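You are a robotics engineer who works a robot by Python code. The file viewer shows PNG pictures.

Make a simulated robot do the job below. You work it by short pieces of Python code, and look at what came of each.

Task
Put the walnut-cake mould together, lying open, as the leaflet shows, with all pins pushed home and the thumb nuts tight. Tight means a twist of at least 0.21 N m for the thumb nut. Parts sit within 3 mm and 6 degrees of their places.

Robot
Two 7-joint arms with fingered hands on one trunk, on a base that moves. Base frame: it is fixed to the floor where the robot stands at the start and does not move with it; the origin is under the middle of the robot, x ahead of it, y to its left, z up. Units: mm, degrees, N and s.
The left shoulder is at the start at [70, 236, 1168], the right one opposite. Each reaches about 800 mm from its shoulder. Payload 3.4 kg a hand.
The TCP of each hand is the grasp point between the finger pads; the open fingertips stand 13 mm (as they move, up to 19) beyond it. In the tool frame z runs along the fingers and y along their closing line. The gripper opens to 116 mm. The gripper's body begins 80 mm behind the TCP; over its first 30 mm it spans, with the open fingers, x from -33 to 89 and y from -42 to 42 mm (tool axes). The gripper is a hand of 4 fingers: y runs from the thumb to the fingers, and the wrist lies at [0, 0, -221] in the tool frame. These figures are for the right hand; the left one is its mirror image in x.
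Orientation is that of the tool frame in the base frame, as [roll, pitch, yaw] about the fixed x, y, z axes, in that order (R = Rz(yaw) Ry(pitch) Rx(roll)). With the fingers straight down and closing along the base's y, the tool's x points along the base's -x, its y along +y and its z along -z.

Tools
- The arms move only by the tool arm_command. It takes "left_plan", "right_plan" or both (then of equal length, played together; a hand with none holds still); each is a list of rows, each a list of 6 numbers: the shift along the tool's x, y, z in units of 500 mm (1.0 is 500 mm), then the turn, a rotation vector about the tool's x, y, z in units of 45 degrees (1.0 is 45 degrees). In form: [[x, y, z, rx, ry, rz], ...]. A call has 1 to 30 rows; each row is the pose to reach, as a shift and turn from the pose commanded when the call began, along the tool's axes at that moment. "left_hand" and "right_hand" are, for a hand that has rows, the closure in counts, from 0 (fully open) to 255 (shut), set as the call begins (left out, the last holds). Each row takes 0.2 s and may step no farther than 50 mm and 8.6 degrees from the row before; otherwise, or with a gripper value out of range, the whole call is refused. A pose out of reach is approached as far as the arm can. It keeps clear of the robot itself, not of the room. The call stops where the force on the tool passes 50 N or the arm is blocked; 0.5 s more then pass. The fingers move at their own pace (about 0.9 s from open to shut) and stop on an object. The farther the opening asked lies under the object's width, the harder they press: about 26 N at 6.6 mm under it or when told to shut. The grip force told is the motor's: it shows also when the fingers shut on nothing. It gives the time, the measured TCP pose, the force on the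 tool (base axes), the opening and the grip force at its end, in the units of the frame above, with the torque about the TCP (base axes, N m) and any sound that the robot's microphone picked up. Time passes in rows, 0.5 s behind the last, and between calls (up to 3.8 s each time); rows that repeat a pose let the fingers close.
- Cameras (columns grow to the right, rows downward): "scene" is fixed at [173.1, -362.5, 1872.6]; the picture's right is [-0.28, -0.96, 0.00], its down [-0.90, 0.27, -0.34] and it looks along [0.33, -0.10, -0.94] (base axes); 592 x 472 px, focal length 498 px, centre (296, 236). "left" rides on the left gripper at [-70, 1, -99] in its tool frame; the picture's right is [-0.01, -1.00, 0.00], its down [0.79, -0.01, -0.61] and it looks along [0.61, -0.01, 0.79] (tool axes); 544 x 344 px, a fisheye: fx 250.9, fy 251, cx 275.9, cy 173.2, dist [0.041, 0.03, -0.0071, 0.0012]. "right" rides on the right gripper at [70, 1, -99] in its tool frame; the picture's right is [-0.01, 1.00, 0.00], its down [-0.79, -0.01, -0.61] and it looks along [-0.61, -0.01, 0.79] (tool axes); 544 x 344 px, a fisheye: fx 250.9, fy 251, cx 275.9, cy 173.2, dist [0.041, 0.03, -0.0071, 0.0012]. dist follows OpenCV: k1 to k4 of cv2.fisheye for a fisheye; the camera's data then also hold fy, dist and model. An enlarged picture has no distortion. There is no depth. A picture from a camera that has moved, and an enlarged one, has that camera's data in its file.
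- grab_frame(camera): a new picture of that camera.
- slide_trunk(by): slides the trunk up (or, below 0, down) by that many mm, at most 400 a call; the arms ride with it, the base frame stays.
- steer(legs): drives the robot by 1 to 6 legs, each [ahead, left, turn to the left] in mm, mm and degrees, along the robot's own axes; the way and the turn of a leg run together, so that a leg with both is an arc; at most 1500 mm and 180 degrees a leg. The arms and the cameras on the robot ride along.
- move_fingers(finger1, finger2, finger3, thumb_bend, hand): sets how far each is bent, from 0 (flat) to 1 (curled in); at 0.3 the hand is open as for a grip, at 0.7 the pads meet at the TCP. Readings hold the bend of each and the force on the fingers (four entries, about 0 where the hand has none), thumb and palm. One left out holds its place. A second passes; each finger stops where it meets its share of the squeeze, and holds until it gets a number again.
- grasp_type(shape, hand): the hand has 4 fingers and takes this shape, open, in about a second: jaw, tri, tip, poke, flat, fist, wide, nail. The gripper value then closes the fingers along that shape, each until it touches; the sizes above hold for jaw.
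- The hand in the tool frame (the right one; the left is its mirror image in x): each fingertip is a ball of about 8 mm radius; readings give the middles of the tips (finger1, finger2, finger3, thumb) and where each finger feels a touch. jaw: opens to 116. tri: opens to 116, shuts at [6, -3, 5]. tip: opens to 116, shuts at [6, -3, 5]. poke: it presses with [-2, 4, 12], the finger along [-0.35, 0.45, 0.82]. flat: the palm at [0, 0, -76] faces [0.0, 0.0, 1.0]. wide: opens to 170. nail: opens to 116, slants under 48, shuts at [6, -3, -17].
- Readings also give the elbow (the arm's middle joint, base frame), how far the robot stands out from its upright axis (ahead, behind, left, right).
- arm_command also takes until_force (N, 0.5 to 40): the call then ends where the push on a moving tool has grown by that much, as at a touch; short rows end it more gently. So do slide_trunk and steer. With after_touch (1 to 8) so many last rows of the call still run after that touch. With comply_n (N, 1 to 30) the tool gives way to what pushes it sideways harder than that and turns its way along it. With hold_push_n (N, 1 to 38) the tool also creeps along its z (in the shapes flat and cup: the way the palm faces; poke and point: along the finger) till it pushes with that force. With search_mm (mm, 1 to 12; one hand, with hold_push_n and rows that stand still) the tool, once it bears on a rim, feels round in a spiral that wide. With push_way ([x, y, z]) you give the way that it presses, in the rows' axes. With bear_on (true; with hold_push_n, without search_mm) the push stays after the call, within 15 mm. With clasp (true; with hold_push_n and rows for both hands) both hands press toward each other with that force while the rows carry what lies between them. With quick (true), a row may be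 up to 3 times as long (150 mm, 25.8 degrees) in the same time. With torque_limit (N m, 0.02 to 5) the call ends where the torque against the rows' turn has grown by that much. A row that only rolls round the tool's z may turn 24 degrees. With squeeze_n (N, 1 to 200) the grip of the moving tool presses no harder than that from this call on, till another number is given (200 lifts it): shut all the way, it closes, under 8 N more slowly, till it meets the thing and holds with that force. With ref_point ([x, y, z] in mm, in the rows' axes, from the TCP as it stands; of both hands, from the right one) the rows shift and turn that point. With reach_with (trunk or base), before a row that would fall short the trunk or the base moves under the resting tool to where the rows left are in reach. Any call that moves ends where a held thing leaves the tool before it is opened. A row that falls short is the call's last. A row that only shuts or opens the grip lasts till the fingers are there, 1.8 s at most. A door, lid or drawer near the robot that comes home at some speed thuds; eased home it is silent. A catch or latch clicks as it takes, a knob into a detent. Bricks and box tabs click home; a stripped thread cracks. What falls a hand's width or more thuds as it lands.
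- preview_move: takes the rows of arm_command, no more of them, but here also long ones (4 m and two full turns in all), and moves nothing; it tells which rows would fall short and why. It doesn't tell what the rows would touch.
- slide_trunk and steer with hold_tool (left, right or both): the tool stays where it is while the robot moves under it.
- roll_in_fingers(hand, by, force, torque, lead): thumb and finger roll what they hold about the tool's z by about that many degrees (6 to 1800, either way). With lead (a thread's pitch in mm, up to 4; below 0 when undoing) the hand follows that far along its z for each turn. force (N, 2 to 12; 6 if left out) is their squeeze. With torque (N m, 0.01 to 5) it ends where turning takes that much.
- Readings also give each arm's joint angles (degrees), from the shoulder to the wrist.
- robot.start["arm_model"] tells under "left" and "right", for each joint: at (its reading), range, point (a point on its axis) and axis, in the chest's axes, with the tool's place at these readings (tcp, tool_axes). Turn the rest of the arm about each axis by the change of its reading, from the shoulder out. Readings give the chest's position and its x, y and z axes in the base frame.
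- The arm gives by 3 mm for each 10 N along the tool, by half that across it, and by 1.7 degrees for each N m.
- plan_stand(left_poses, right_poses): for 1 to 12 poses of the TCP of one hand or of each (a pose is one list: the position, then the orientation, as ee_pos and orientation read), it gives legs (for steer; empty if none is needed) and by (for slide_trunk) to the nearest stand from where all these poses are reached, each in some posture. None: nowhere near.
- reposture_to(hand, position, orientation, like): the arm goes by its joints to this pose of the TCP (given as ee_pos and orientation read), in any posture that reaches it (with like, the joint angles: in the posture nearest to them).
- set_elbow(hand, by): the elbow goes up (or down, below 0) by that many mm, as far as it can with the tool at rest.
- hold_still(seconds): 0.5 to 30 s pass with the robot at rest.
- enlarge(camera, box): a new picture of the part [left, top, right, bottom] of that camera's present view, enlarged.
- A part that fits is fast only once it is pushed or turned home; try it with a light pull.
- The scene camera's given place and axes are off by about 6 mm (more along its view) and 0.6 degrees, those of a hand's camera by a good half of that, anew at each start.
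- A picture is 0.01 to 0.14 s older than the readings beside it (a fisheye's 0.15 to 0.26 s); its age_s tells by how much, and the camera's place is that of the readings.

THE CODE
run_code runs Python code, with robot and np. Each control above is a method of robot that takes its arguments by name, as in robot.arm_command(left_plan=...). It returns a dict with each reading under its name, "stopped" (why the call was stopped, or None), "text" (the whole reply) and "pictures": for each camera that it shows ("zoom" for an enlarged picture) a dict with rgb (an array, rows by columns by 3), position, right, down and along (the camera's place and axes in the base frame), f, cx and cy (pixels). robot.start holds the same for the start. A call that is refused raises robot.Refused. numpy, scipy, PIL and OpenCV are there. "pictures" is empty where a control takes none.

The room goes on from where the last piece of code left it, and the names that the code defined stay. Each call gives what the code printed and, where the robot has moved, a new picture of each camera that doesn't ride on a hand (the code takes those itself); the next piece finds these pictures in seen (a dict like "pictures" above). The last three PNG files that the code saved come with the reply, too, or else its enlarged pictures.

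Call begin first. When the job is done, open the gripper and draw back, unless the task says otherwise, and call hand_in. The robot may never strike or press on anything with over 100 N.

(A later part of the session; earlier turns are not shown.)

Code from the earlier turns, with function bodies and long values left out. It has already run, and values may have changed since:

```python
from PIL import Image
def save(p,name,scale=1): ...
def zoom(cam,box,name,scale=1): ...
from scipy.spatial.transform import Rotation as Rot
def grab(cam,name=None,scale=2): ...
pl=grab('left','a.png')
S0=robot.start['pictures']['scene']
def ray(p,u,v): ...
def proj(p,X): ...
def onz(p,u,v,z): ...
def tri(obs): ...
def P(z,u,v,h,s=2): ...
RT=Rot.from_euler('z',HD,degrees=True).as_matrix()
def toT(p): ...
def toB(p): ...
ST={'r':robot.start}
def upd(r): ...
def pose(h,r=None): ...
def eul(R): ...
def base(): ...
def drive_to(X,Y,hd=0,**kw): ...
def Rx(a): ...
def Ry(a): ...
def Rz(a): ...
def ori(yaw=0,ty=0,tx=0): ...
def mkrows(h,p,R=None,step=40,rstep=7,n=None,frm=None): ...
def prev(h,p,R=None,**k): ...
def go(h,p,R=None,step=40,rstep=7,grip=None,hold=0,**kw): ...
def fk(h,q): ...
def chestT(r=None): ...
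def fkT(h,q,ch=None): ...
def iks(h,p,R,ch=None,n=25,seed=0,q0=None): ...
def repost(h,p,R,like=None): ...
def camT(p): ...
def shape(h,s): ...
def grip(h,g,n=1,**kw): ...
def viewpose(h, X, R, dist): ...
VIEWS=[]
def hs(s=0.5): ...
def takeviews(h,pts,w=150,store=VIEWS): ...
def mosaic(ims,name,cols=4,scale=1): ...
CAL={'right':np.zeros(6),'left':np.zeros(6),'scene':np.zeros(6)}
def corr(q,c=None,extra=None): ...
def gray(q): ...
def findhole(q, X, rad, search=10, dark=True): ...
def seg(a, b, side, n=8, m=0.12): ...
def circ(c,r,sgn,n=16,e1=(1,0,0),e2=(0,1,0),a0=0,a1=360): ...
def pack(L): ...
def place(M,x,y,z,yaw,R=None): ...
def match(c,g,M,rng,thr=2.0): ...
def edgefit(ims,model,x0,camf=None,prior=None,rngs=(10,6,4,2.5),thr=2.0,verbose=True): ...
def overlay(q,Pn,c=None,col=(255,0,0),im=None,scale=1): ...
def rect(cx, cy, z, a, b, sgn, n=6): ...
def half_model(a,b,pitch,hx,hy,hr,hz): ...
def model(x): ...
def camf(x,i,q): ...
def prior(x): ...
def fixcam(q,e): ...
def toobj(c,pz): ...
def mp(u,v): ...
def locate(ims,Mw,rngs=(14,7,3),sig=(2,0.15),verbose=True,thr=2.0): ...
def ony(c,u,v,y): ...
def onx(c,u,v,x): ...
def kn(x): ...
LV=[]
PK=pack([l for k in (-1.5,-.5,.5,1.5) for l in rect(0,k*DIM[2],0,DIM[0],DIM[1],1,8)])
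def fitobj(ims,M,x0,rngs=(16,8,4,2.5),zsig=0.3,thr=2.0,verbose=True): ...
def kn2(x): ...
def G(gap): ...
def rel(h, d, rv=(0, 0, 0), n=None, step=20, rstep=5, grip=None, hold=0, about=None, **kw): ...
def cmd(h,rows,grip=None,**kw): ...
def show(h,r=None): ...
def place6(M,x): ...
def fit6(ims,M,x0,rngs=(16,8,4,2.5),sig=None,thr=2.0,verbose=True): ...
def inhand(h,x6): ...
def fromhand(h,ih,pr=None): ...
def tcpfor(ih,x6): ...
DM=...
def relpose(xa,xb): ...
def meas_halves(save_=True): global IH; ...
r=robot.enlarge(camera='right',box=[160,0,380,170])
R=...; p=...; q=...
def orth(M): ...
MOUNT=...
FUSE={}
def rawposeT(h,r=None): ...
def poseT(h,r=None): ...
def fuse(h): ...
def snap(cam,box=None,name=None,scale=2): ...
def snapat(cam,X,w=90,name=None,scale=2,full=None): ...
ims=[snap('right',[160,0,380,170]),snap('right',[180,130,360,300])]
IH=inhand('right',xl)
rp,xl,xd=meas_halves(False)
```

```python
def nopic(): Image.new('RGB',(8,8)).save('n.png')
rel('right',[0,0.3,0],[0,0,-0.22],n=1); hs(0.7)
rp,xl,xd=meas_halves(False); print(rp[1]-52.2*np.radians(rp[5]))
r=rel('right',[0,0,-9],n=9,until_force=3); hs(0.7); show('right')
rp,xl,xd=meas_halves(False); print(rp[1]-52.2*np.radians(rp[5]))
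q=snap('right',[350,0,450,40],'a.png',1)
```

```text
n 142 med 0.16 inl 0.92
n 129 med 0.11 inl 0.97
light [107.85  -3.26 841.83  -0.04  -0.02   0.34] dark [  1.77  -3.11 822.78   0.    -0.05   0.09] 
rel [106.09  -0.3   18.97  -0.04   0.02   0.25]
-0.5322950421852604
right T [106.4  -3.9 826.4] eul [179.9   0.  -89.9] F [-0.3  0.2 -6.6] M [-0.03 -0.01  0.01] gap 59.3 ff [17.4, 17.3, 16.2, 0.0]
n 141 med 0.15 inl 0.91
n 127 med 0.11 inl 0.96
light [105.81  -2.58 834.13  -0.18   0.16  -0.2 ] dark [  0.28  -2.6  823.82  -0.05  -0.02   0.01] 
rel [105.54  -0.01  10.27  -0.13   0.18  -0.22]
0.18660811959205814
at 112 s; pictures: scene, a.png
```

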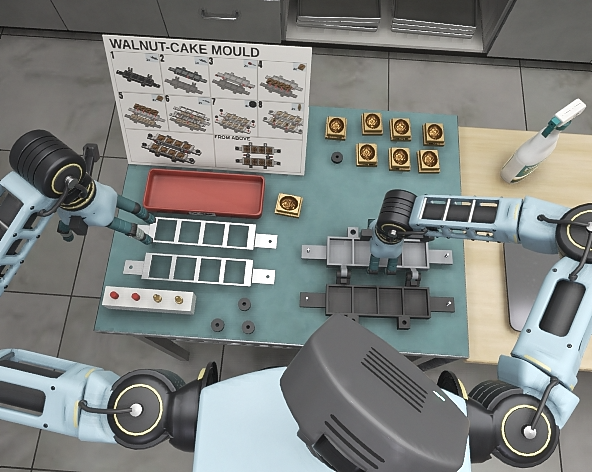

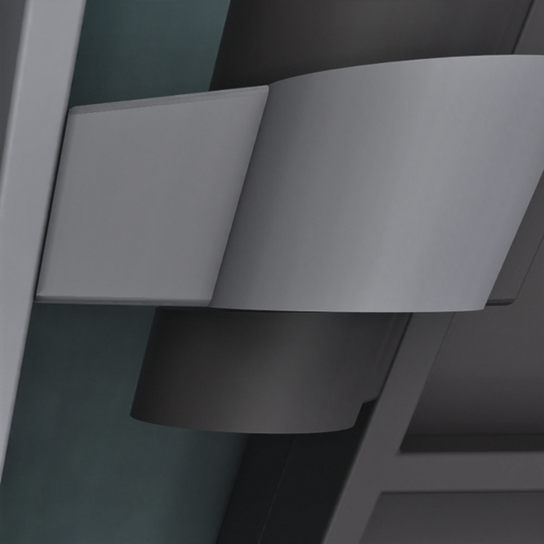

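```python
r=rel('right',[-0.7,0,-8.5],[0.1,-0.15,0.15],n=9,until_force=3); hs(0.7); show('right')
rp,xl,xd=meas_halves(False)
q=snap('right',[330,0,450,40],'a.png',1)
```

```text
right T [105.9  -4.4 817.7] eul [179.9   0.  -89.9] F [-0.4 -0.6 -6.2] M [0.   0.02 0.04] gap 59.3 ff [17.3, 17.6, 16.0, 0.0]
n 143 med 0.18 inl 0.89
n 121 med 0.12 inl 0.95
light [105.63  -2.51 824.92  -0.1    0.13  -0.11] dark [  0.48  -3.04 823.4   -0.06  -0.1    0.01] 
rel [105.15   0.5    1.34  -0.04   0.23  -0.12]
at 115 s; pictures: scene, a.png
```

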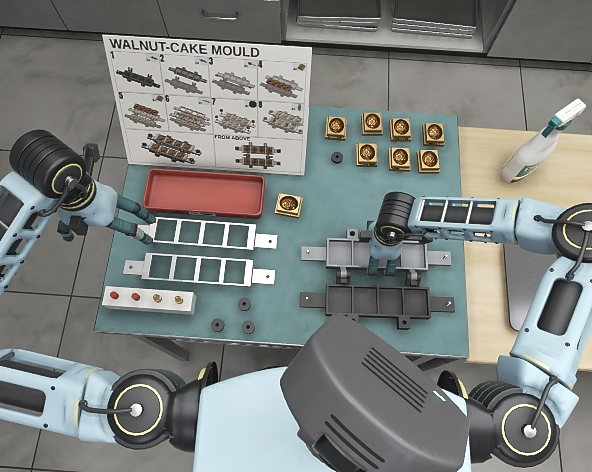

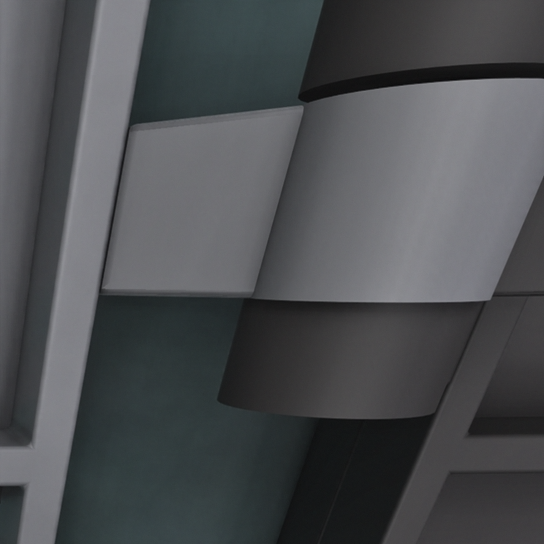

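```python
r=rel('right',[-1.0,-0.3,-0.6],[0,0,0.1],n=3); hs(0.7); show('right')
rp,xl,xd=meas_halves(False)
r=rel('right',[0,0,-3],n=6,until_force=5); hs(0.7); show('right')
rp,xl,xd=meas_halves(False)
q=snap('right',[330,0,450,40],'a.png',1)
```

```text
right T [105.3  -3.8 817.3] eul [-179.7    0.1  -89.4] F [ 0.6 -0.2 -6.3] M [-0.01  0.01  0.  ] gap 59.3 ff [17.4, 17.4, 16.0, 0.0]
n 141 med 0.17 inl 0.91
n 120 med 0.11 inl 0.98
light [105.03  -3.06 824.56  -0.12  -0.25   0.38] dark [  0.62  -3.14 823.59   0.01  -0.11   0.07] 
rel [104.41  -0.05   0.78  -0.13  -0.15   0.31]
right T [104.9  -3.  816.4] eul [-179.9    0.1  -89.4] F [ 0.4  1.7 -2.8] M [ 0.04  0.03 -0.02] gap 59.3 ff [17.3, 17.4, 16.4, 0.0]
n 145 med 0.17 inl 0.91
n 119 med 0.11 inl 0.97
light [105.09  -2.06 823.35   0.09   0.03   0.34] dark [  0.71  -2.52 823.4    0.02  -0.09   0.09] 
rel [104.38   0.3   -0.22   0.07   0.12   0.25]
at 118 s; pictures: scene, a.png
```

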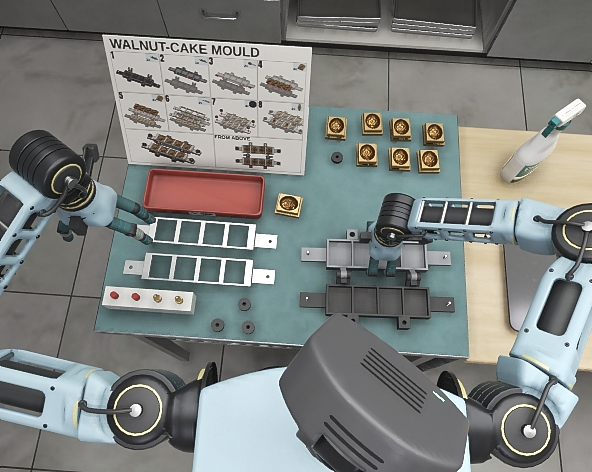

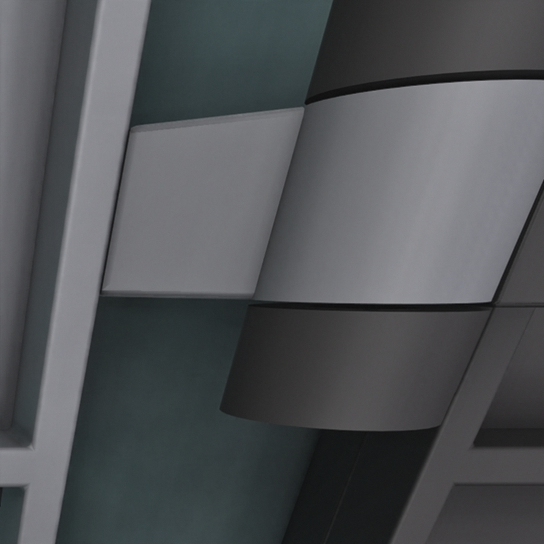

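```python
r=rel('right',[0,-0.2,-1.0],[0,0,-0.15],n=2); hs(0.7); show('right')
rp,xl,xd=meas_halves(False)
grip('right',G(76),n=3); hs(0.5); show('right')
rel('right',[0,0,50],n=5)
grip('right',0)
R=ori(90,0); go('right',[53,-130,890],R); hs(0.7)
qa=snapat('right',[53,-85,834],60); qb=snapat('right',[53,70,834],40)
imd=[snapat('right',[0,-60,823],150),snapat('right',[0,50,823],130)]; iml=[snapat('right',[104,-60,823],150),snapat('right',[104,50,823],130)]
xd=fit6(imd,DM,[1,-2.5,823.2,0,0,0],rngs=(10,5,3),sig=[3,3,1.5,.15,.15,.5]); xl=fit6(iml,PK,[105.3,-2.5,823.2,0,0,0],rngs=(10,5,3),sig=[3,3,1.5,.15,.15,.5])
print(xd,xl,relpose(xd,xl))
mosaic([qa['rgb'],qb['rgb']],'a.png',2,1)
```

```text
right T [104.9  -3.  816.3] eul [-179.9    0.1  -89.4] F [0.1 0.6 0.8] M [ 0.02  0.01 -0.01] gap 59.3 ff [17.4, 17.5, 16.4, 0.0]
n 146 med 0.15 inl 0.93
n 119 med 0.15 inl 0.97
light [105.06  -2.03 823.39   0.12  -0.03   0.34] dark [  0.69  -2.5  823.4    0.03  -0.08   0.08] 
rel [104.38   0.34  -0.15   0.09   0.05   0.27]
right T [104.8  -3.4 816.4] eul [-179.9    0.1  -89.4] F [-0.3 -0.1 -0.5] M [-0.02  0.02 -0.03] gap 76.5 ff [0.0, 0.0, 0.1, 0.0]
n 230 med 0.19 inl 0.99
n 202 med 0.2 inl 1.0
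[  1.53  -2.76 823.22  -0.08  -0.04   0.06] [105.99  -2.31 823.07  -0.02   0.06   0.28] [104.46   0.34  -0.22   0.07   0.09   0.22]
at 127 s; pictures: scene, a.png
```

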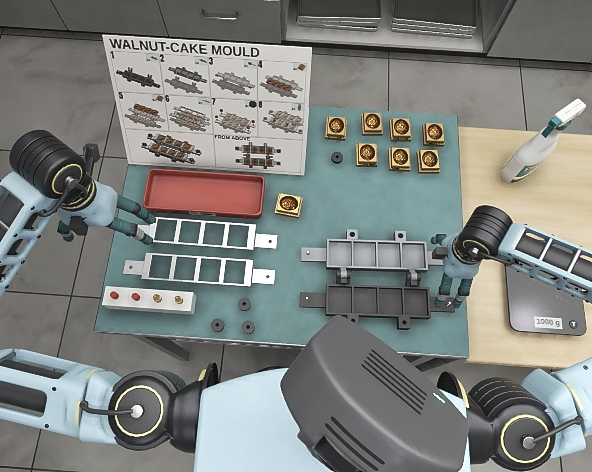

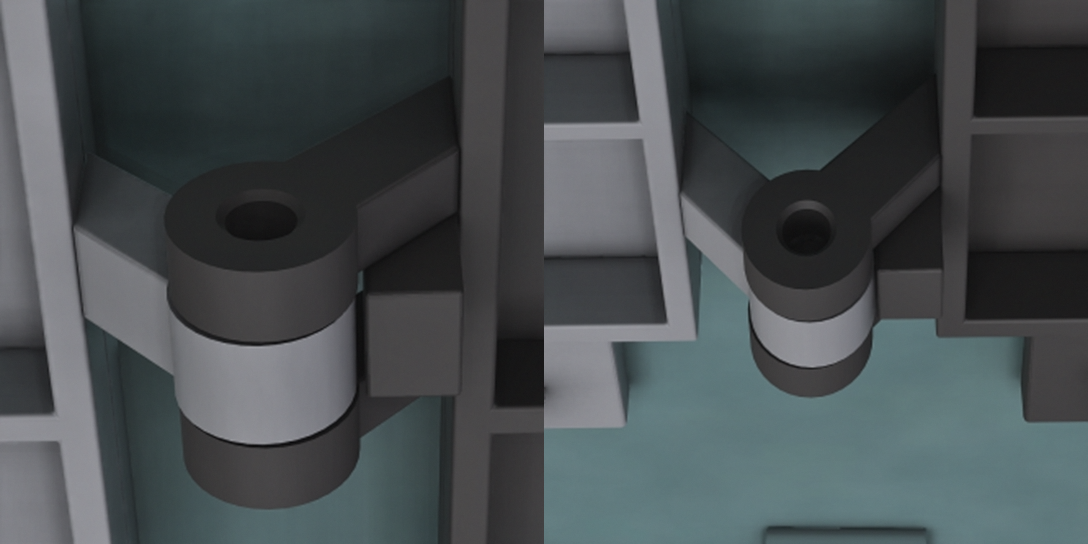

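```python
DK=np.array([1.2,-2.6,823.2,0.06])
go('right',[0,-260,1000],ori(150,0))
go('left',[50,250,1030],ori(0,0))
VL=[]
plan=[(120,-10,250),(90,0,230),(90,-30,260),(45,-15,250),(0,0,260),(0,-25,280),(-45,-15,250),(-90,0,240)]
for yaw,ty,d in plan:
    R=ori(yaw,ty); p=viewpose('left',[53,0,823],R,d)
    t=prev('left',p,R).split('\n')[0]
    if 'every row' not in t: print(yaw,ty,p,t); continue
    r=go('left',p,R)
    ims=takeviews('left',[[53,-50,823],[53,50,823]],190,VL)
    pp,RR=poseT('left'); print(yaw,ty,pp-p,r['left_joint angles'],fuse('left')['diff'])
MW=tuple(np.r_[a,b] for a,b in zip(place(DM,*DK),place(PK,DK[0]+104.45,DK[1]+0.45,DK[2],0.28)))
mosaic([overlay(q,MW[0]) for v in VL for q in v['ims'][:1]],'a.png',4,0.7)
```

```text
120 -10 [-0.33 -1.04  1.7 ] [91.4, -0.9, -93.5, 94.4, -83.0, 94.3, 125.5] [ 0.77 -0.55 -0.15]
90 0 [ 0.16 -0.58  0.95] [88.7, 9.2, -95.8, 102.1, -92.7, 84.4, 93.2] [-0.9  -0.32  1.5 ]
90 -30 [ 51.4   23.53 959.45] left hand would fall short: row 5 (row 5: joint 2, 6 at its end (1 is at the shoulder); short by 4.0 mm and 2.0 degrees; no clear posture reaches the last pose from here; it does with the base -71.0 mm ahead and -71.0 to the left; it does with the tool turned by [-13.0, -5.0, -5.0] degrees about the base axes; with reach_with the robot looks for a place from which the rows are in reach)
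45 -15 [-0.31  0.85 -1.47] [95.9, -5.5, -97.7, 87.6, -93.8, 92.7, 48.1] [-0.7   0.56 -0.95]
0 0 [ 1.51 -0.92 -0.42] [90.3, -9.4, -93.4, 64.6, -88.5, 86.9, -16.1] [-0.03  0.15  1.35]
0 -25 [-0.61  0.17  1.73] [102.1, -5.3, -96.5, 97.3, -103.4, 86.1, 14.0] [ 1.92  1.26 -0.45]
-45 -15 [ 0.34  1.61 -0.77] [94.7, -5.0, -96.6, 88.0, -97.0, 73.5, -40.0] [0.55 0.41 0.65]
-90 0 [ 0.41 -0.31 -0.4 ] [86.7, -23.1, -93.6, 62.6, -91.4, 86.3, -94.3] [ 1.94 -0.18 -0.2 ]
at 149 s; pictures: scene, a.png
```

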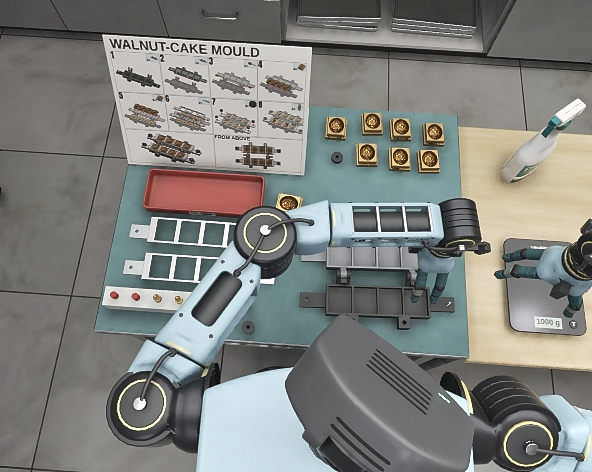

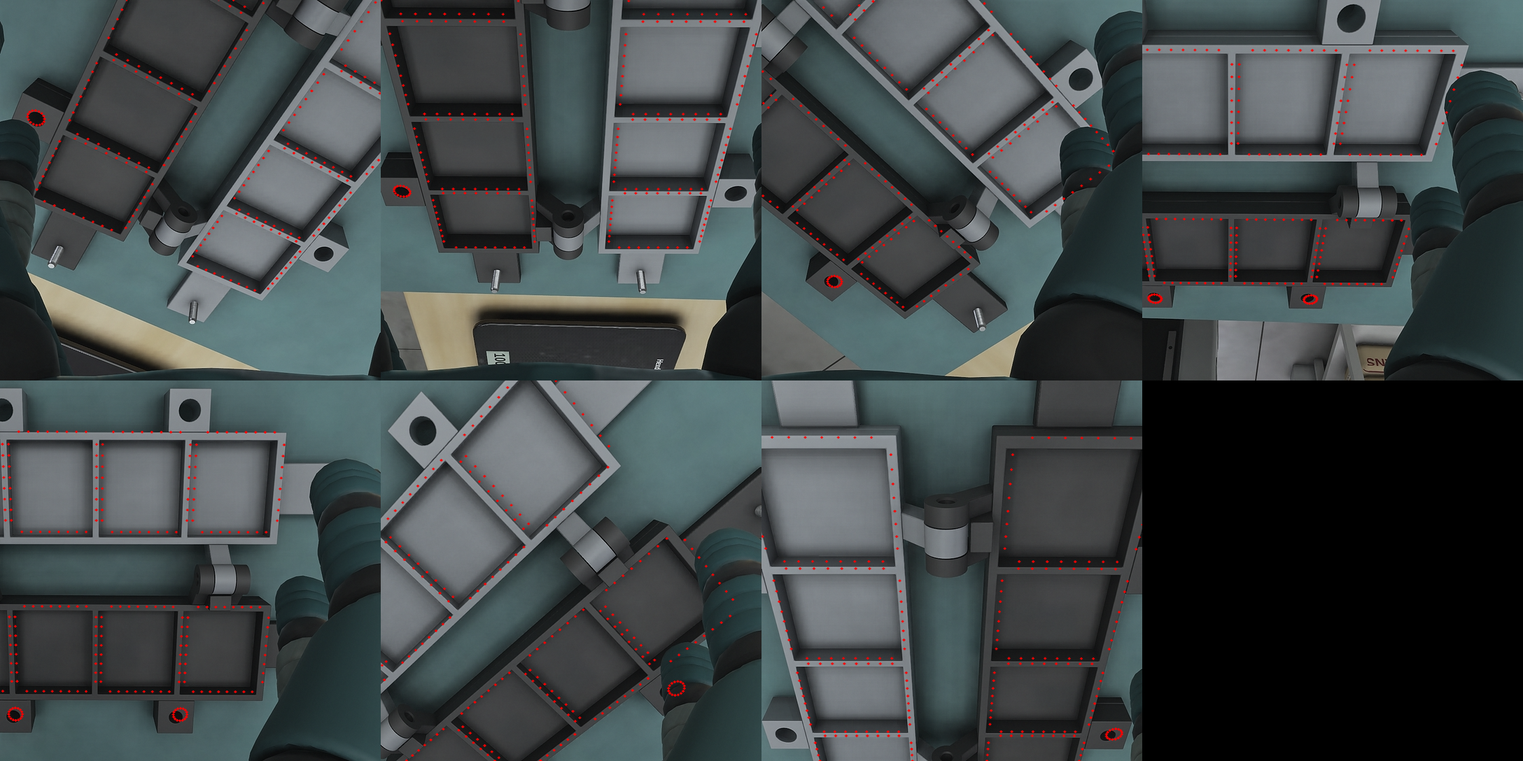

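```python
IL=[q for v in VL for q in v['ims']]
x=edgefit(IL,lambda x:MW,np.zeros(6),lambda x,i,q:corr(q,x),lambda x:np.r_[x[:3]/4,x[3:6]/0.5],rngs=(20,12,6)); print(x)
nL=len(VL)
def model(x): return place(MW,x[6],x[7],x[8],0)
def camf(x,i,q): return corr(q,x[:6],x[9+6*(i//2):15+6*(i//2)])
def prior(x): return np.r_[x[:3]/4,x[3:6]/0.5,x[6:9]/0.5,(x[9:].reshape(-1,6)/[.4,.4,.4,.06,.06,.06]).ravel()]
x=edgefit(IL,model,np.r_[x,np.zeros(3+6*nL)],camf,prior,rngs=(6,3,2.5)); print(x[:9]); print(x[9:].reshape(-1,6))
CAL['left']=x[:6].copy()
go('left',[30,150,1000],ori(0,0))
R=ori(0,-10); p=viewpose('left',[-12,495,850],R,220); print(p)
go('left',[p[0],p[1],1000],R)
r=go('left',p,R); print(r['left_joint angles'])
PV=[]
ims=takeviews('left',[[-12,540,850],[-12,450,850]],130,PV)
mosaic([q['rgb'] for q in ims],'a.png',2,1)
```

```text
n 2923 med 0.89 inl 0.54
[-2.37 -2.85 -4.95 -0.19 -0.61  0.01]
n 2960 med 0.13 inl 0.99
[-2.78 -3.12 -3.5  -0.2  -0.51  0.08 -0.11  0.42 -1.54]
[[ 1.43  0.06  0.15 -0.   -0.15 -0.  ]
 [ 0.05 -0.08  0.87 -0.13 -0.03 -0.05]
 [-0.18 -0.47 -0.01 -0.11  0.02 -0.  ]
 [ 0.15  0.79 -0.11  0.01  0.29  0.07]
 [ 0.03  0.54  0.96  0.02  0.   -0.02]
 [-0.04 -0.1  -0.01  0.07 -0.03  0.01]
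 [-0.09  0.03 -0.2  -0.02  0.03  0.06]]
[ 38.24 496.2  934.81]
[80.1, 103.7, -84.8, 135.7, -97.0, 76.8, -56.7]
at 157 s; pictures: scene, a.png
```

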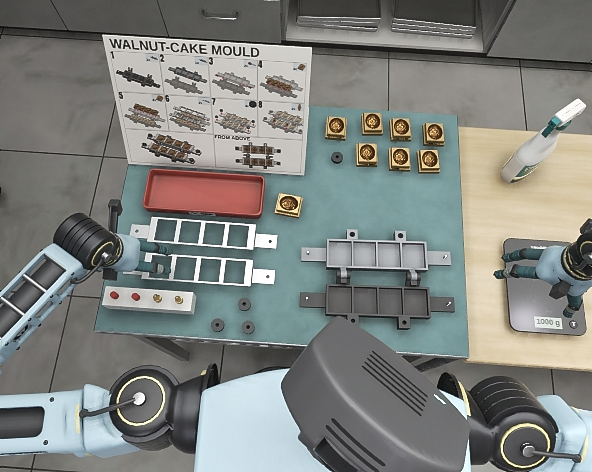

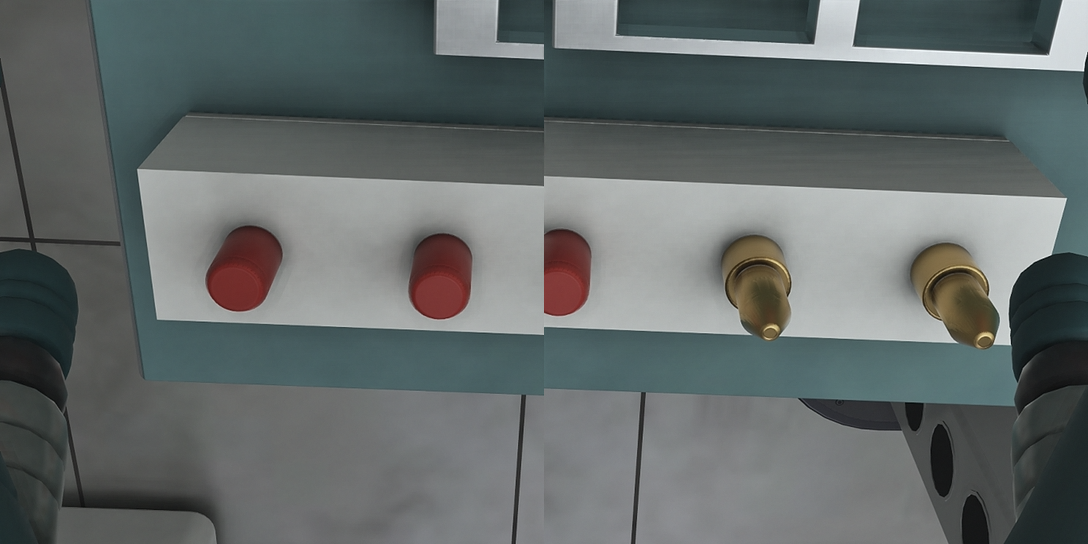

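```python
for yaw,ty,d in [(-60,0,200),(60,0,200)]:
    R=ori(yaw,ty); p=viewpose('left',[-12,500,860],R,d); p[2]=max(p[2],925)
    t=prev('left',p,R).split('\n')[0]; print(p,t)
    if 'every row' not in t: continue
    r=go('left',p,R); print(r['left_joint angles'])
    ims=takeviews('left',[[-12,540,850],[-12,450,850]],130,PV)
mosaic([q['rgb'] for v in PV[1:] for q in v['ims']],'a.png',2,1)
```

```text
[ 14.87 455.47 925.  ] every row is in reach
[75.6, 95.4, -80.9, 136.7, -93.1, 85.6, -108.5]
[ 13.13 545.53 925.  ] every row is in reach
[74.0, 105.7, -80.0, 126.8, -89.7, 83.1, -8.2]
at 164 s; pictures: scene, a.png
```

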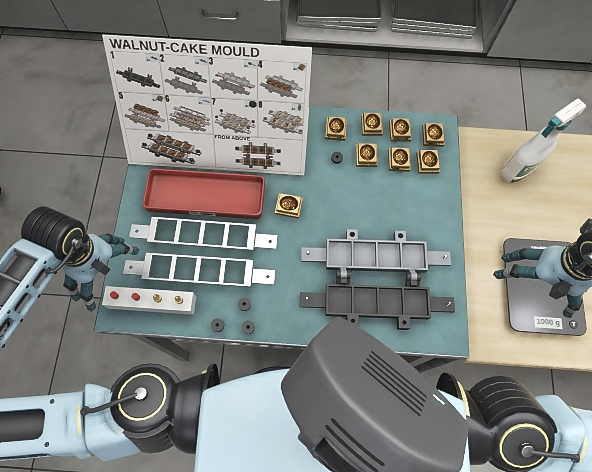

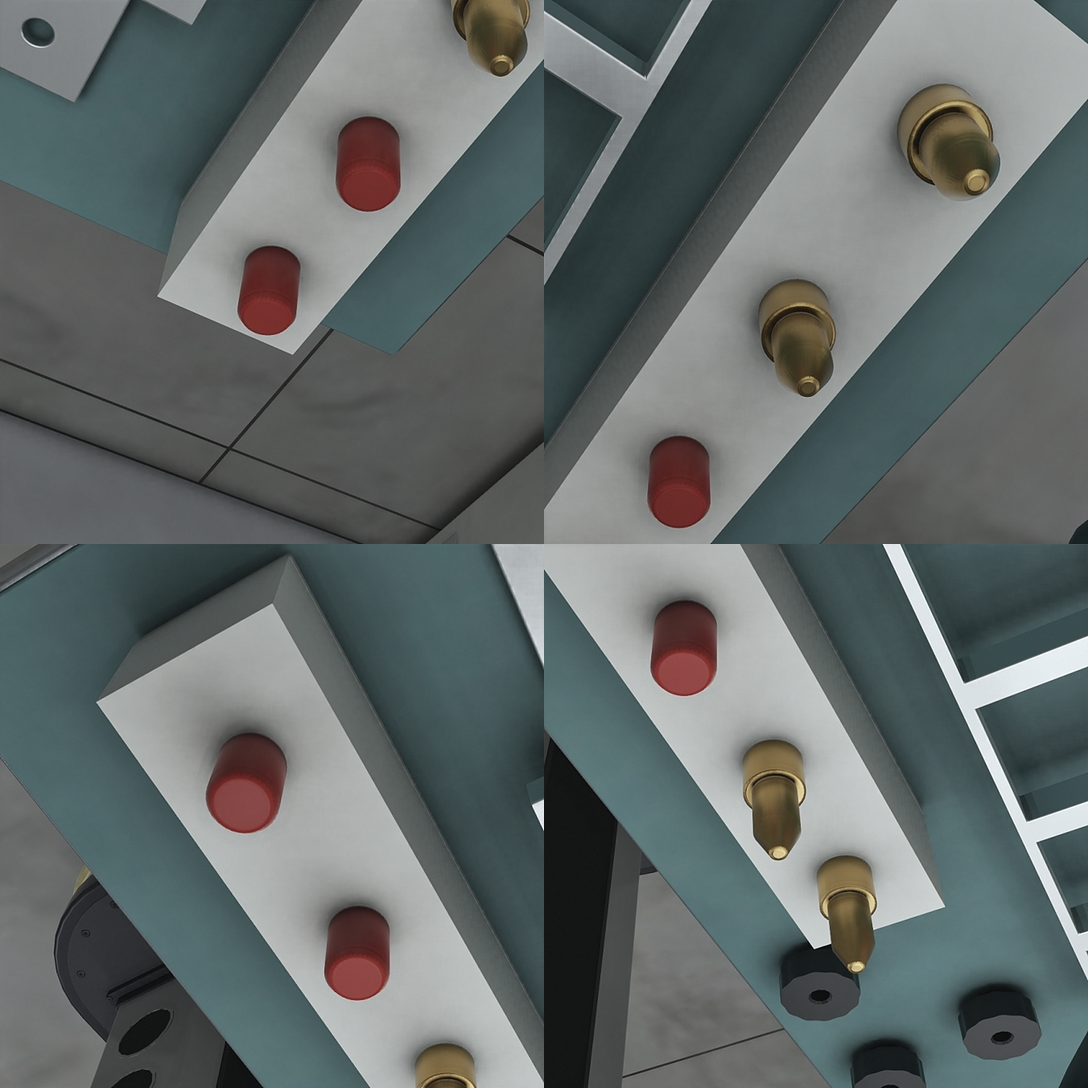

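```python
A0,A1=[corr(q) for q in PV[0]['ims']]; B0,B1=[corr(q) for q in PV[1]['ims']]; C0,C1=[corr(q) for q in PV[2]['ims']]
red1=tri([(A0,235,287),(B0,267,311),(C0,243,802-544)]); red2=tri([(A0,439.5,295),(B0,368.5,186),(C0,356.5,976-544)])
g1=tri([(A1,770-544,332),(B1,808-544,386),(C1,778-544,853-544)]); g2=tri([(A1,984-544,341),(B1,976-544,181),(C1,856-544,967-544)])
c1=tri([(A0,137,169),(B0,158,297),(C0,273,603-544)]); c2=tri([(A0,156,319),(B0,293,354),(C0,96,702-544)]); c3=tri([(A1,1067-544,199),(C1,945-544,906-544)])
for n,t in zip('red1 red2 g1 g2 c1 c2 c3'.split(),(red1,red2,g1,g2,c1,c2,c3)): print(n,t[0],np.round(t[1],2))
print('block bottom',tri([(A0,187,114),(C0,290,557-544)]))
print('red dia',[np.linalg.norm(onz(A0,409,293,red2[0][2]-1)-onz(A0,471,293,red2[0][2]-1))])
print('collar',np.linalg.norm(onz(C1,745-544,787-544,c1[0][2]+10)-onz(C1,805-544,787-544,c1[0][2]+10)),np.linalg.norm(onz(C1,753-544,826-544,c1[0][2]+22)-onz(C1,802-544,826-544,c1[0][2]+22)))
nopic()
```

```text
red1 [-13.66 550.18 855.  ] [0.61 0.57 0.44]
red2 [-15.12 504.63 855.84] [0.45 0.62 0.29]
g1 [-16.57 459.42 869.98] [0.43 0.61 0.26]
g2 [-18.05 414.21 870.24] [0.28 0.52 0.3 ]
c1 [  7.43 574.79 838.4 ] [0.58 1.12 0.57]
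c2 [-32.93 576.3  838.05] [0.7  0.73 0.31]
c3 [  1.59 388.57 839.46] [0.17 0.17]
block bottom (array([  7.97, 574.14, 800.47]), [0.2522662614168997, 0.2522662614168555])
red dia [np.float64(13.976669381512293)]
collar 14.51436023370915 11.42396498273895
at 164 s; pictures: n.png
```

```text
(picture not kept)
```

```python
RED=[red1[0].copy(),red2[0].copy()]; GP=[g1[0].copy(),g2[0].copy()]; ZB=838.3
plT=camT(pl)
for n,u,v,zz in [('box floor corner',350,272,0),('box floor2',330,375,0),('post',640,487,0),('shelf leg',715,418,0),('shelf2',910,472,0),('wall',100,190,0)]: print(n,onz(plT,u/2,v/2,zz))
for zz in (600,800,900): print('box top',zz,onz(plT,100/2,197/2,zz),onz(plT,310/2,262/2,zz))
def chest_at(X,Y,z=None,hd=0): return (np.array([X+3,Y,z or chestT()[0][2]]),Rz(hd))
PINCH={'left':np.array([19,0,5.]),'right':np.array([-19,0,5.])}
R=ori(0,-70); p=np.r_[RED[0][:2],ZB+10]-R@PINCH['left']
for X0,Y0 in [(-560,300),(-500,200),(-600,300)]:
    print(X0,Y0)
    for s in iks('left',p,R,chest_at(X0,Y0),n=10)[:3]: print(round(s[0]),s[1].round(),s[2].round())
R=ori(180,70); p=np.r_[RED[1][:2],ZB+10]-R@PINCH['right']; print(R@[0,0,1],R@[1,0,0])
for X0,Y0 in [(-560,460),(-600,500)]:
    print(X0,Y0)
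    for s in iks('right',p,R,chest_at(X0,Y0),n=10)[:3]: print(round(s[0]),s[1].round(),s[2].round())
nopic()
```

```text
box floor corner [-855.09  885.78    0.  ]
box floor2 [-1276.84   921.05     0.  ]
post [-1474.29  -306.56     0.  ]
shelf leg [-1033.2   -390.89     0.  ]
shelf2 [-1073.02 -1559.38     0.  ]
wall [-800.29 1763.62    0.  ]
box top 600 [-437.86 1161.07  600.  ] [-454.29  781.77  600.  ]
box top 800 [-308.79  958.87  800.  ] [-319.75  705.74  800.  ]
box top 900 [-244.25  857.76  900.  ] [-252.49  667.73  900.  ]
-560 300
26 [-12.  12.  -4. 118.  -4. -35. 106.] [-518.  595.  898.]
14 [  67.   64. -109.  118.  -23.  -58. -158.] [-358.  772. 1101.]
8 [ 58.  65. -99. 118. 156.  56.  18.] [-370.  774. 1087.]
-500 200
20 [  26.   86.  -72.  124.  -40.  -44. -150.] [-402.  710. 1129.]
20 [-29.  24.  13. 124.  20. -27.  97.] [-525.  554.  935.]
20 [-24.   6.  19. 124.  35. -34.  68.] [-514.  478.  907.]
-600 300
35 [ -3.  20. -10. 109.  -7. -36. 118.] [-513.  626.  905.]
16 [  73.   58. -112.  109.  -20.  -54. -156.] [-373.  757. 1107.]
3 [  76.   58. -116.  109.  161.   55.   26.] [-368.  756. 1113.]
[ 0.94 -0.   -0.34] [ 0.34 -0.    0.94]
-560 460
24 [ 25.   4. -64.  91. 140.  70. -17.] [-359.  233.  924.]
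18 [ 12.  -5. -50.  91. -51. -60. 152.] [-413.  271.  906.]
16 [  73.    5. -114.   91.    1.  -85. -156.] [-230.  229. 1075.]
-600 500
21 [ 15.  -2. -43.  90. -45. -54. 148.] [-440.  295.  908.]
18 [ 12.  -5. -40.  90. 133.  52. -35.] [-451.  308.  906.]
18 [ 30.  10. -62.  90. 146.  65. -17.] [-381.  245.  935.]
at 164 s; pictures: n.png
```

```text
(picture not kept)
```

```python
go('left',[30,560,1020],ori(-20,10)); hs(); fa=snap('left',None,'a.png',1.5)
print(ST['r']['left_joint angles'])
```

```text
[77.3, 92.9, -64.4, 115.0, -83.7, 111.3, -86.9]
at 167 s; pictures: scene, a.png
```

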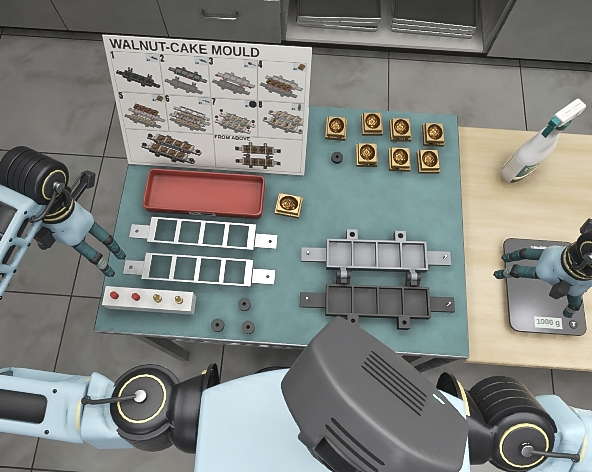

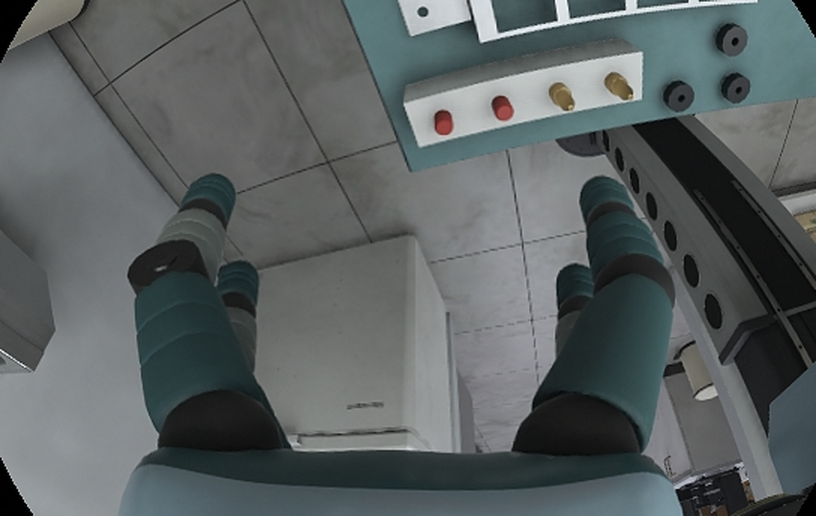

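```python
print(onz(corr(fa),414/1.5,236/1.5,0))
go('left',[30,500,1020],ori(0,0))
r=drive_to(-600,130); r=drive_to(-600,290)
show('left');show('right')
RPL=ori(0,-70)
def pickpose(h,pin,R,back=0,up=0,zg=10): return np.r_[pin[:2],ZB+zg+up]-R@PINCH[h]-R@[0,0,back]
p=pickpose('left',RED[0],RPL,80,40); print(p)
print(prev('left',p,RPL))
for s in iks('left',p,RPL,n=10)[:3]: print(round(s[0]),s[1].round(),s[2].round())
print(ST['r']['left_joint angles'])
```

```text
[-863.19  883.87    0.  ]
base (array([-594.91,  122.58]), -0.10000000000000142) None
base (array([-603.88,  291.49]), 0.0) None
left T [-268.6  667.3 1019.7] eul [-179.9   -0.5  179.9] F [-0.3  0.8  0.3] M [-0.01 -0.    0.  ] gap 115.9 ff [0.1, 0.1, 0.1, 0.0]
right T [-298.2  -93.4  999. ] eul [-179.9   -0.2  -29.7] F [-0.6  0.5 -0.8] M [-0.01 -0.01 -0.01] gap 115.9 ff [0.1, 0.0, 0.1, 0.0]
[-87.04 550.18 935.23]
left hand would fall short: row 9, 10, 11 (row 9: joint 5 at its end (1 is at the shoulder); short by 5.0 mm and 2.0 degrees; another posture of the arm reaches the last pose; with reach_with the robot looks for a place from which the rows are in reach)
left fingertips at the last pose, as now bent (base frame): [[474.0, 7.0, 953.0], [462.0, 11.0, 917.0], [420.0, -114.0, 917.0], [432.0, -118.0, 953.0]]
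11 [-15.  15.  -0. 133.   1. -47. 104.] [-576.  600.  903.]
4 [  72.   76. -105.  133.  -16.  -58. -168.] [-447.  787. 1128.]
0 [  85.   74. -120.  133.  164.   59.   16.] [-437.  786. 1142.]
[77.6, 96.3, -62.8, 127.0, -79.7, 101.2, -57.8]
at 173 s; pictures: scene
```

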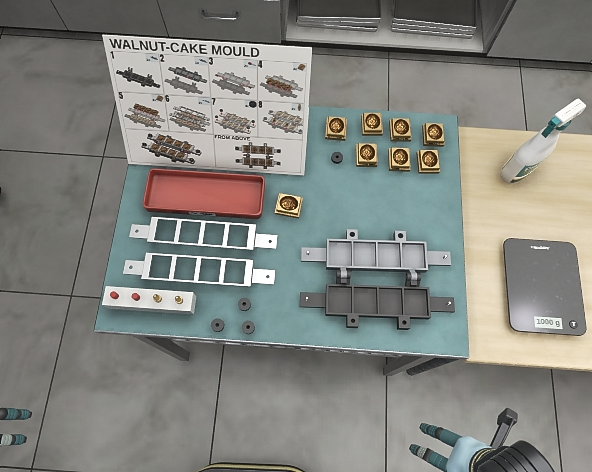

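```python
p1=np.array([-90,560,1030.]); R1=ori(0,-60)
s=iks('left',p1,R1,n=8,q0=[-10,15,0,130,0,-50,104])
for x in s: print(round(x[0]),x[1].round(),x[2].round())
like=min(s,key=lambda x:np.abs(x[1]-[-10,15,0,130,0,-50,104]).sum())[1]
r=repost('left',p1,R1,like)
print(prev('left',p,RPL))
```

```text
5 [ -28.  109.   19.  139. -153.   52.    2.] [-463.  785. 1238.]
5 [  6.  28.   1. 139.  17. -83. 111.] [-478.  657.  929.]
5 [   8.   51.   -6.  139. -156.   76.  -50.] [-482.  738.  994.]
5 [  17.   71.  -19.  139. -153.   68.  -32.] [-479.  784. 1078.]
5 [  45.   81.  -50.  139. -152.   62.  -21.] [-475.  796. 1133.]
0 [-47. 100.  40. 139.  28. -56. 172.] [-469.  795. 1195.]
repost None [6.9, 55.6, -5.7, 139.7, 25.6, -73.1, 134.1]
left T [ -90.6  559.7 1030.2] eul [-179.9   60.   179.9] F [-0.7  0.6 -0.4] M [ 0.   -0.01  0.02] gap 116.0 ff [0.0, 0.0, 0.0, 0.1]
every row is in reach
left fingertips at the last pose, as now bent (base frame): [[475.0, 9.0, 951.0], [462.0, 13.0, 915.0], [421.0, -113.0, 915.0], [433.0, -117.0, 951.0]]
at 177 s; pictures: scene
```

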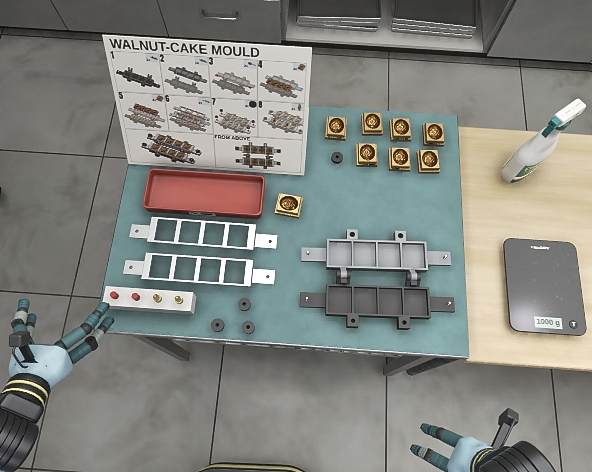

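```python
go('left',p,RPL,grip=G(30))
p2=pickpose('left',RED[0],RPL,35,8)
r=go('left',p2,RPL,step=15); hs(0.7); show('left'); print(r['left_joint angles'],toT(r['left_elbow']),r['left_fingertips'])
q=snapat('left',RED[0]-[0,15,8],130)
pts=np.array([RED[0],RED[1],GP[0],GP[1],c1[0],c2[0]])
ring=pack(circ(RED[0]-[0,0,1],7,0,24)+circ(np.r_[RED[0][:2],ZB],7,0,24))[0]
Image.fromarray(overlay(q,np.r_[pts,ring],col=(0,255,0),scale=2)).save('a.png')
f=snap('left',None,'b.png',1.5)
```

```text
left T [-44.9 550.  886.9] eul [-179.5   70.  -179.6] F [0.1 0.3 0. ] M [-0.04  0.02 -0.01] gap 29.2 ff [0.1, 0.1, 0.1, 0.1]
[-4.9, 39.6, -17.6, 118.3, -12.1, -40.5, 141.6] [-523.98  694.41  948.7 ] [[-19.2, 23.0, 5.1], [19.6, 23.7, 4.6], [18.8, -22.8, 4.8], [-18.5, -22.6, 5.1]]
at 181 s; pictures: scene, a.png, b.png
```

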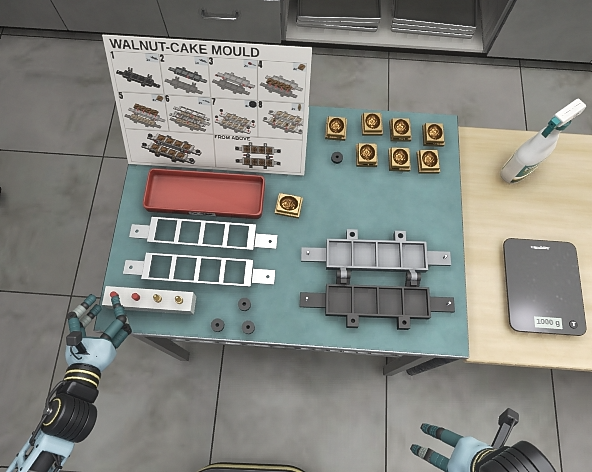

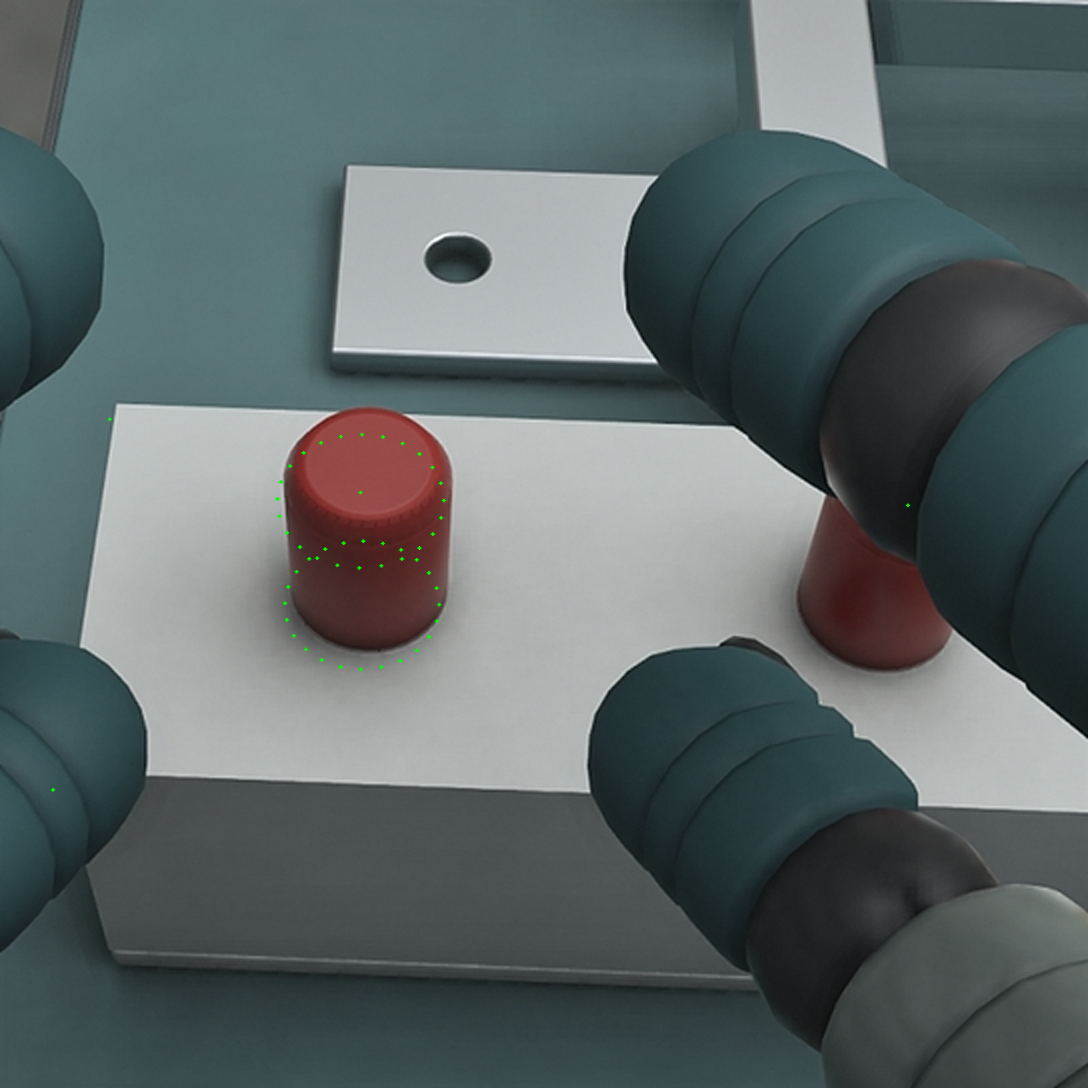

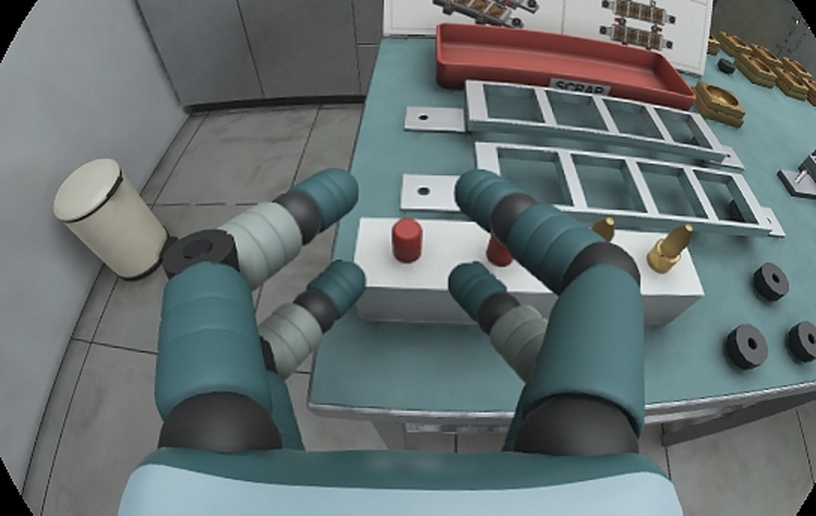

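```python
def prior(x): return np.r_[x[:3]/6,x[3:6]/0.5,x[6:9]/[0.5,0.5,0.02],(x[9:].reshape(-1,6)/[.4,.4,.4,.06,.06,.06]).ravel()]
x0=x.copy() if isinstance(x,np.ndarray) else np.r_[CAL['left'],np.zeros(3+6*nL)]
x0[2]-=1.5; x0[8]=0
xL=edgefit(IL,model,x0,camf,prior,rngs=(12,6,3,2.5)); print(xL[:9]); CAL['left']=xL[:6].copy()
A0,A1=[corr(q) for q in PV[0]['ims']]; B0,B1=[corr(q) for q in PV[1]['ims']]; C0,C1=[corr(q) for q in PV[2]['ims']]
qc=corr(q)
red1=tri([(A0,235,287),(B0,267,311),(C0,243,802-544),(qc,369/2,464/2)]); red2=tri([(A0,439.5,295),(B0,368.5,186),(C0,356.5,976-544)])
g1=tri([(A1,770-544,332),(B1,808-544,386),(C1,778-544,853-544)]); g2=tri([(A1,984-544,341),(B1,976-544,181),(C1,856-544,967-544)])
c1=tri([(A0,137,169),(B0,158,297),(C0,273,603-544),(qc,117/2,404/2)]); c2=tri([(A0,156,319),(B0,293,354),(C0,96,702-544)]); c3=tri([(A1,1067-544,199),(C1,945-544,906-544)])
for n,t in zip('red1 red2 g1 g2 c1 c2 c3'.split(),(red1,red2,g1,g2,c1,c2,c3)): print(n,t[0],np.round(t[1],2))
print(onz(qc,369/2,464/2,red1[0][2]))
nopic()
```

```text
n 2960 med 0.12 inl 0.99
[-2.92 -3.12 -5.02 -0.2  -0.52  0.08 -0.2   0.48 -0.  ]
red1 [-13.38 549.92 856.93] [0.7  0.77 0.33 0.54]
red2 [-15.17 504.64 857.14] [0.34 0.56 0.34]
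g1 [-16.62 459.37 871.3 ] [0.32 0.56 0.32]
g2 [-18.12 414.11 871.56] [0.2  0.48 0.37]
c1 [  7.45 574.63 839.81] [0.52 1.08 0.62 0.49]
c2 [-33.01 576.39 839.31] [0.59 0.67 0.32]
c3 [  1.57 388.56 840.87] [0.27 0.27]
[-12.96 549.49 856.93]
at 181 s; pictures: n.png
```

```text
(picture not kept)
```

```python
RED=[np.array([-13.2,549.7,857.]),red2[0].copy()]; GP=[g1[0].copy(),g2[0].copy()]; ZB=839.8; ZT=801.8
PINCH={'left':np.array([19,0,4.7]),'right':np.array([-19,0,4.7])}
def err(h,p,R):
    pp,RR=poseT(h); return np.asarray(p)-pp,Rot.from_matrix(R@RR.T).as_rotvec(degrees=True)
def goto(h,p,R,step=15,fine=True,**kw):
    if fine: fuse(h)
    d,rv=err(h,p,R); r=rel(h,d,rv,step=step,**kw); hs(0.6)
    if fine: fuse(h)
    return r
p3=pickpose('left',RED[0],RPL,0,0,10.5)
goto('left',pickpose('left',RED[0],RPL,12,0,10.5),RPL,until_force=4)
goto('left',p3,RPL,step=4,until_force=3); show('left'); print(err('left',p3,RPL))
q=snapat('left',RED[0]-[0,0,8],110,'a.png',1.5)
s_=snapat('scene',RED[0],50,'b.png',1.2)
```

```text
left T [-10.7 548.9 869.5] eul [179.1  70.  179. ] F [0.4 0.1 0. ] M [ 0.03 -0.01 -0.01] gap 29.2 ff [0.0, 0.0, 0.1, 0.1]
(array([-0.41,  0.79,  0.27]), array([-0.3 ,  0.03,  0.13]))
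at 185 s; pictures: scene, a.png, b.png
```

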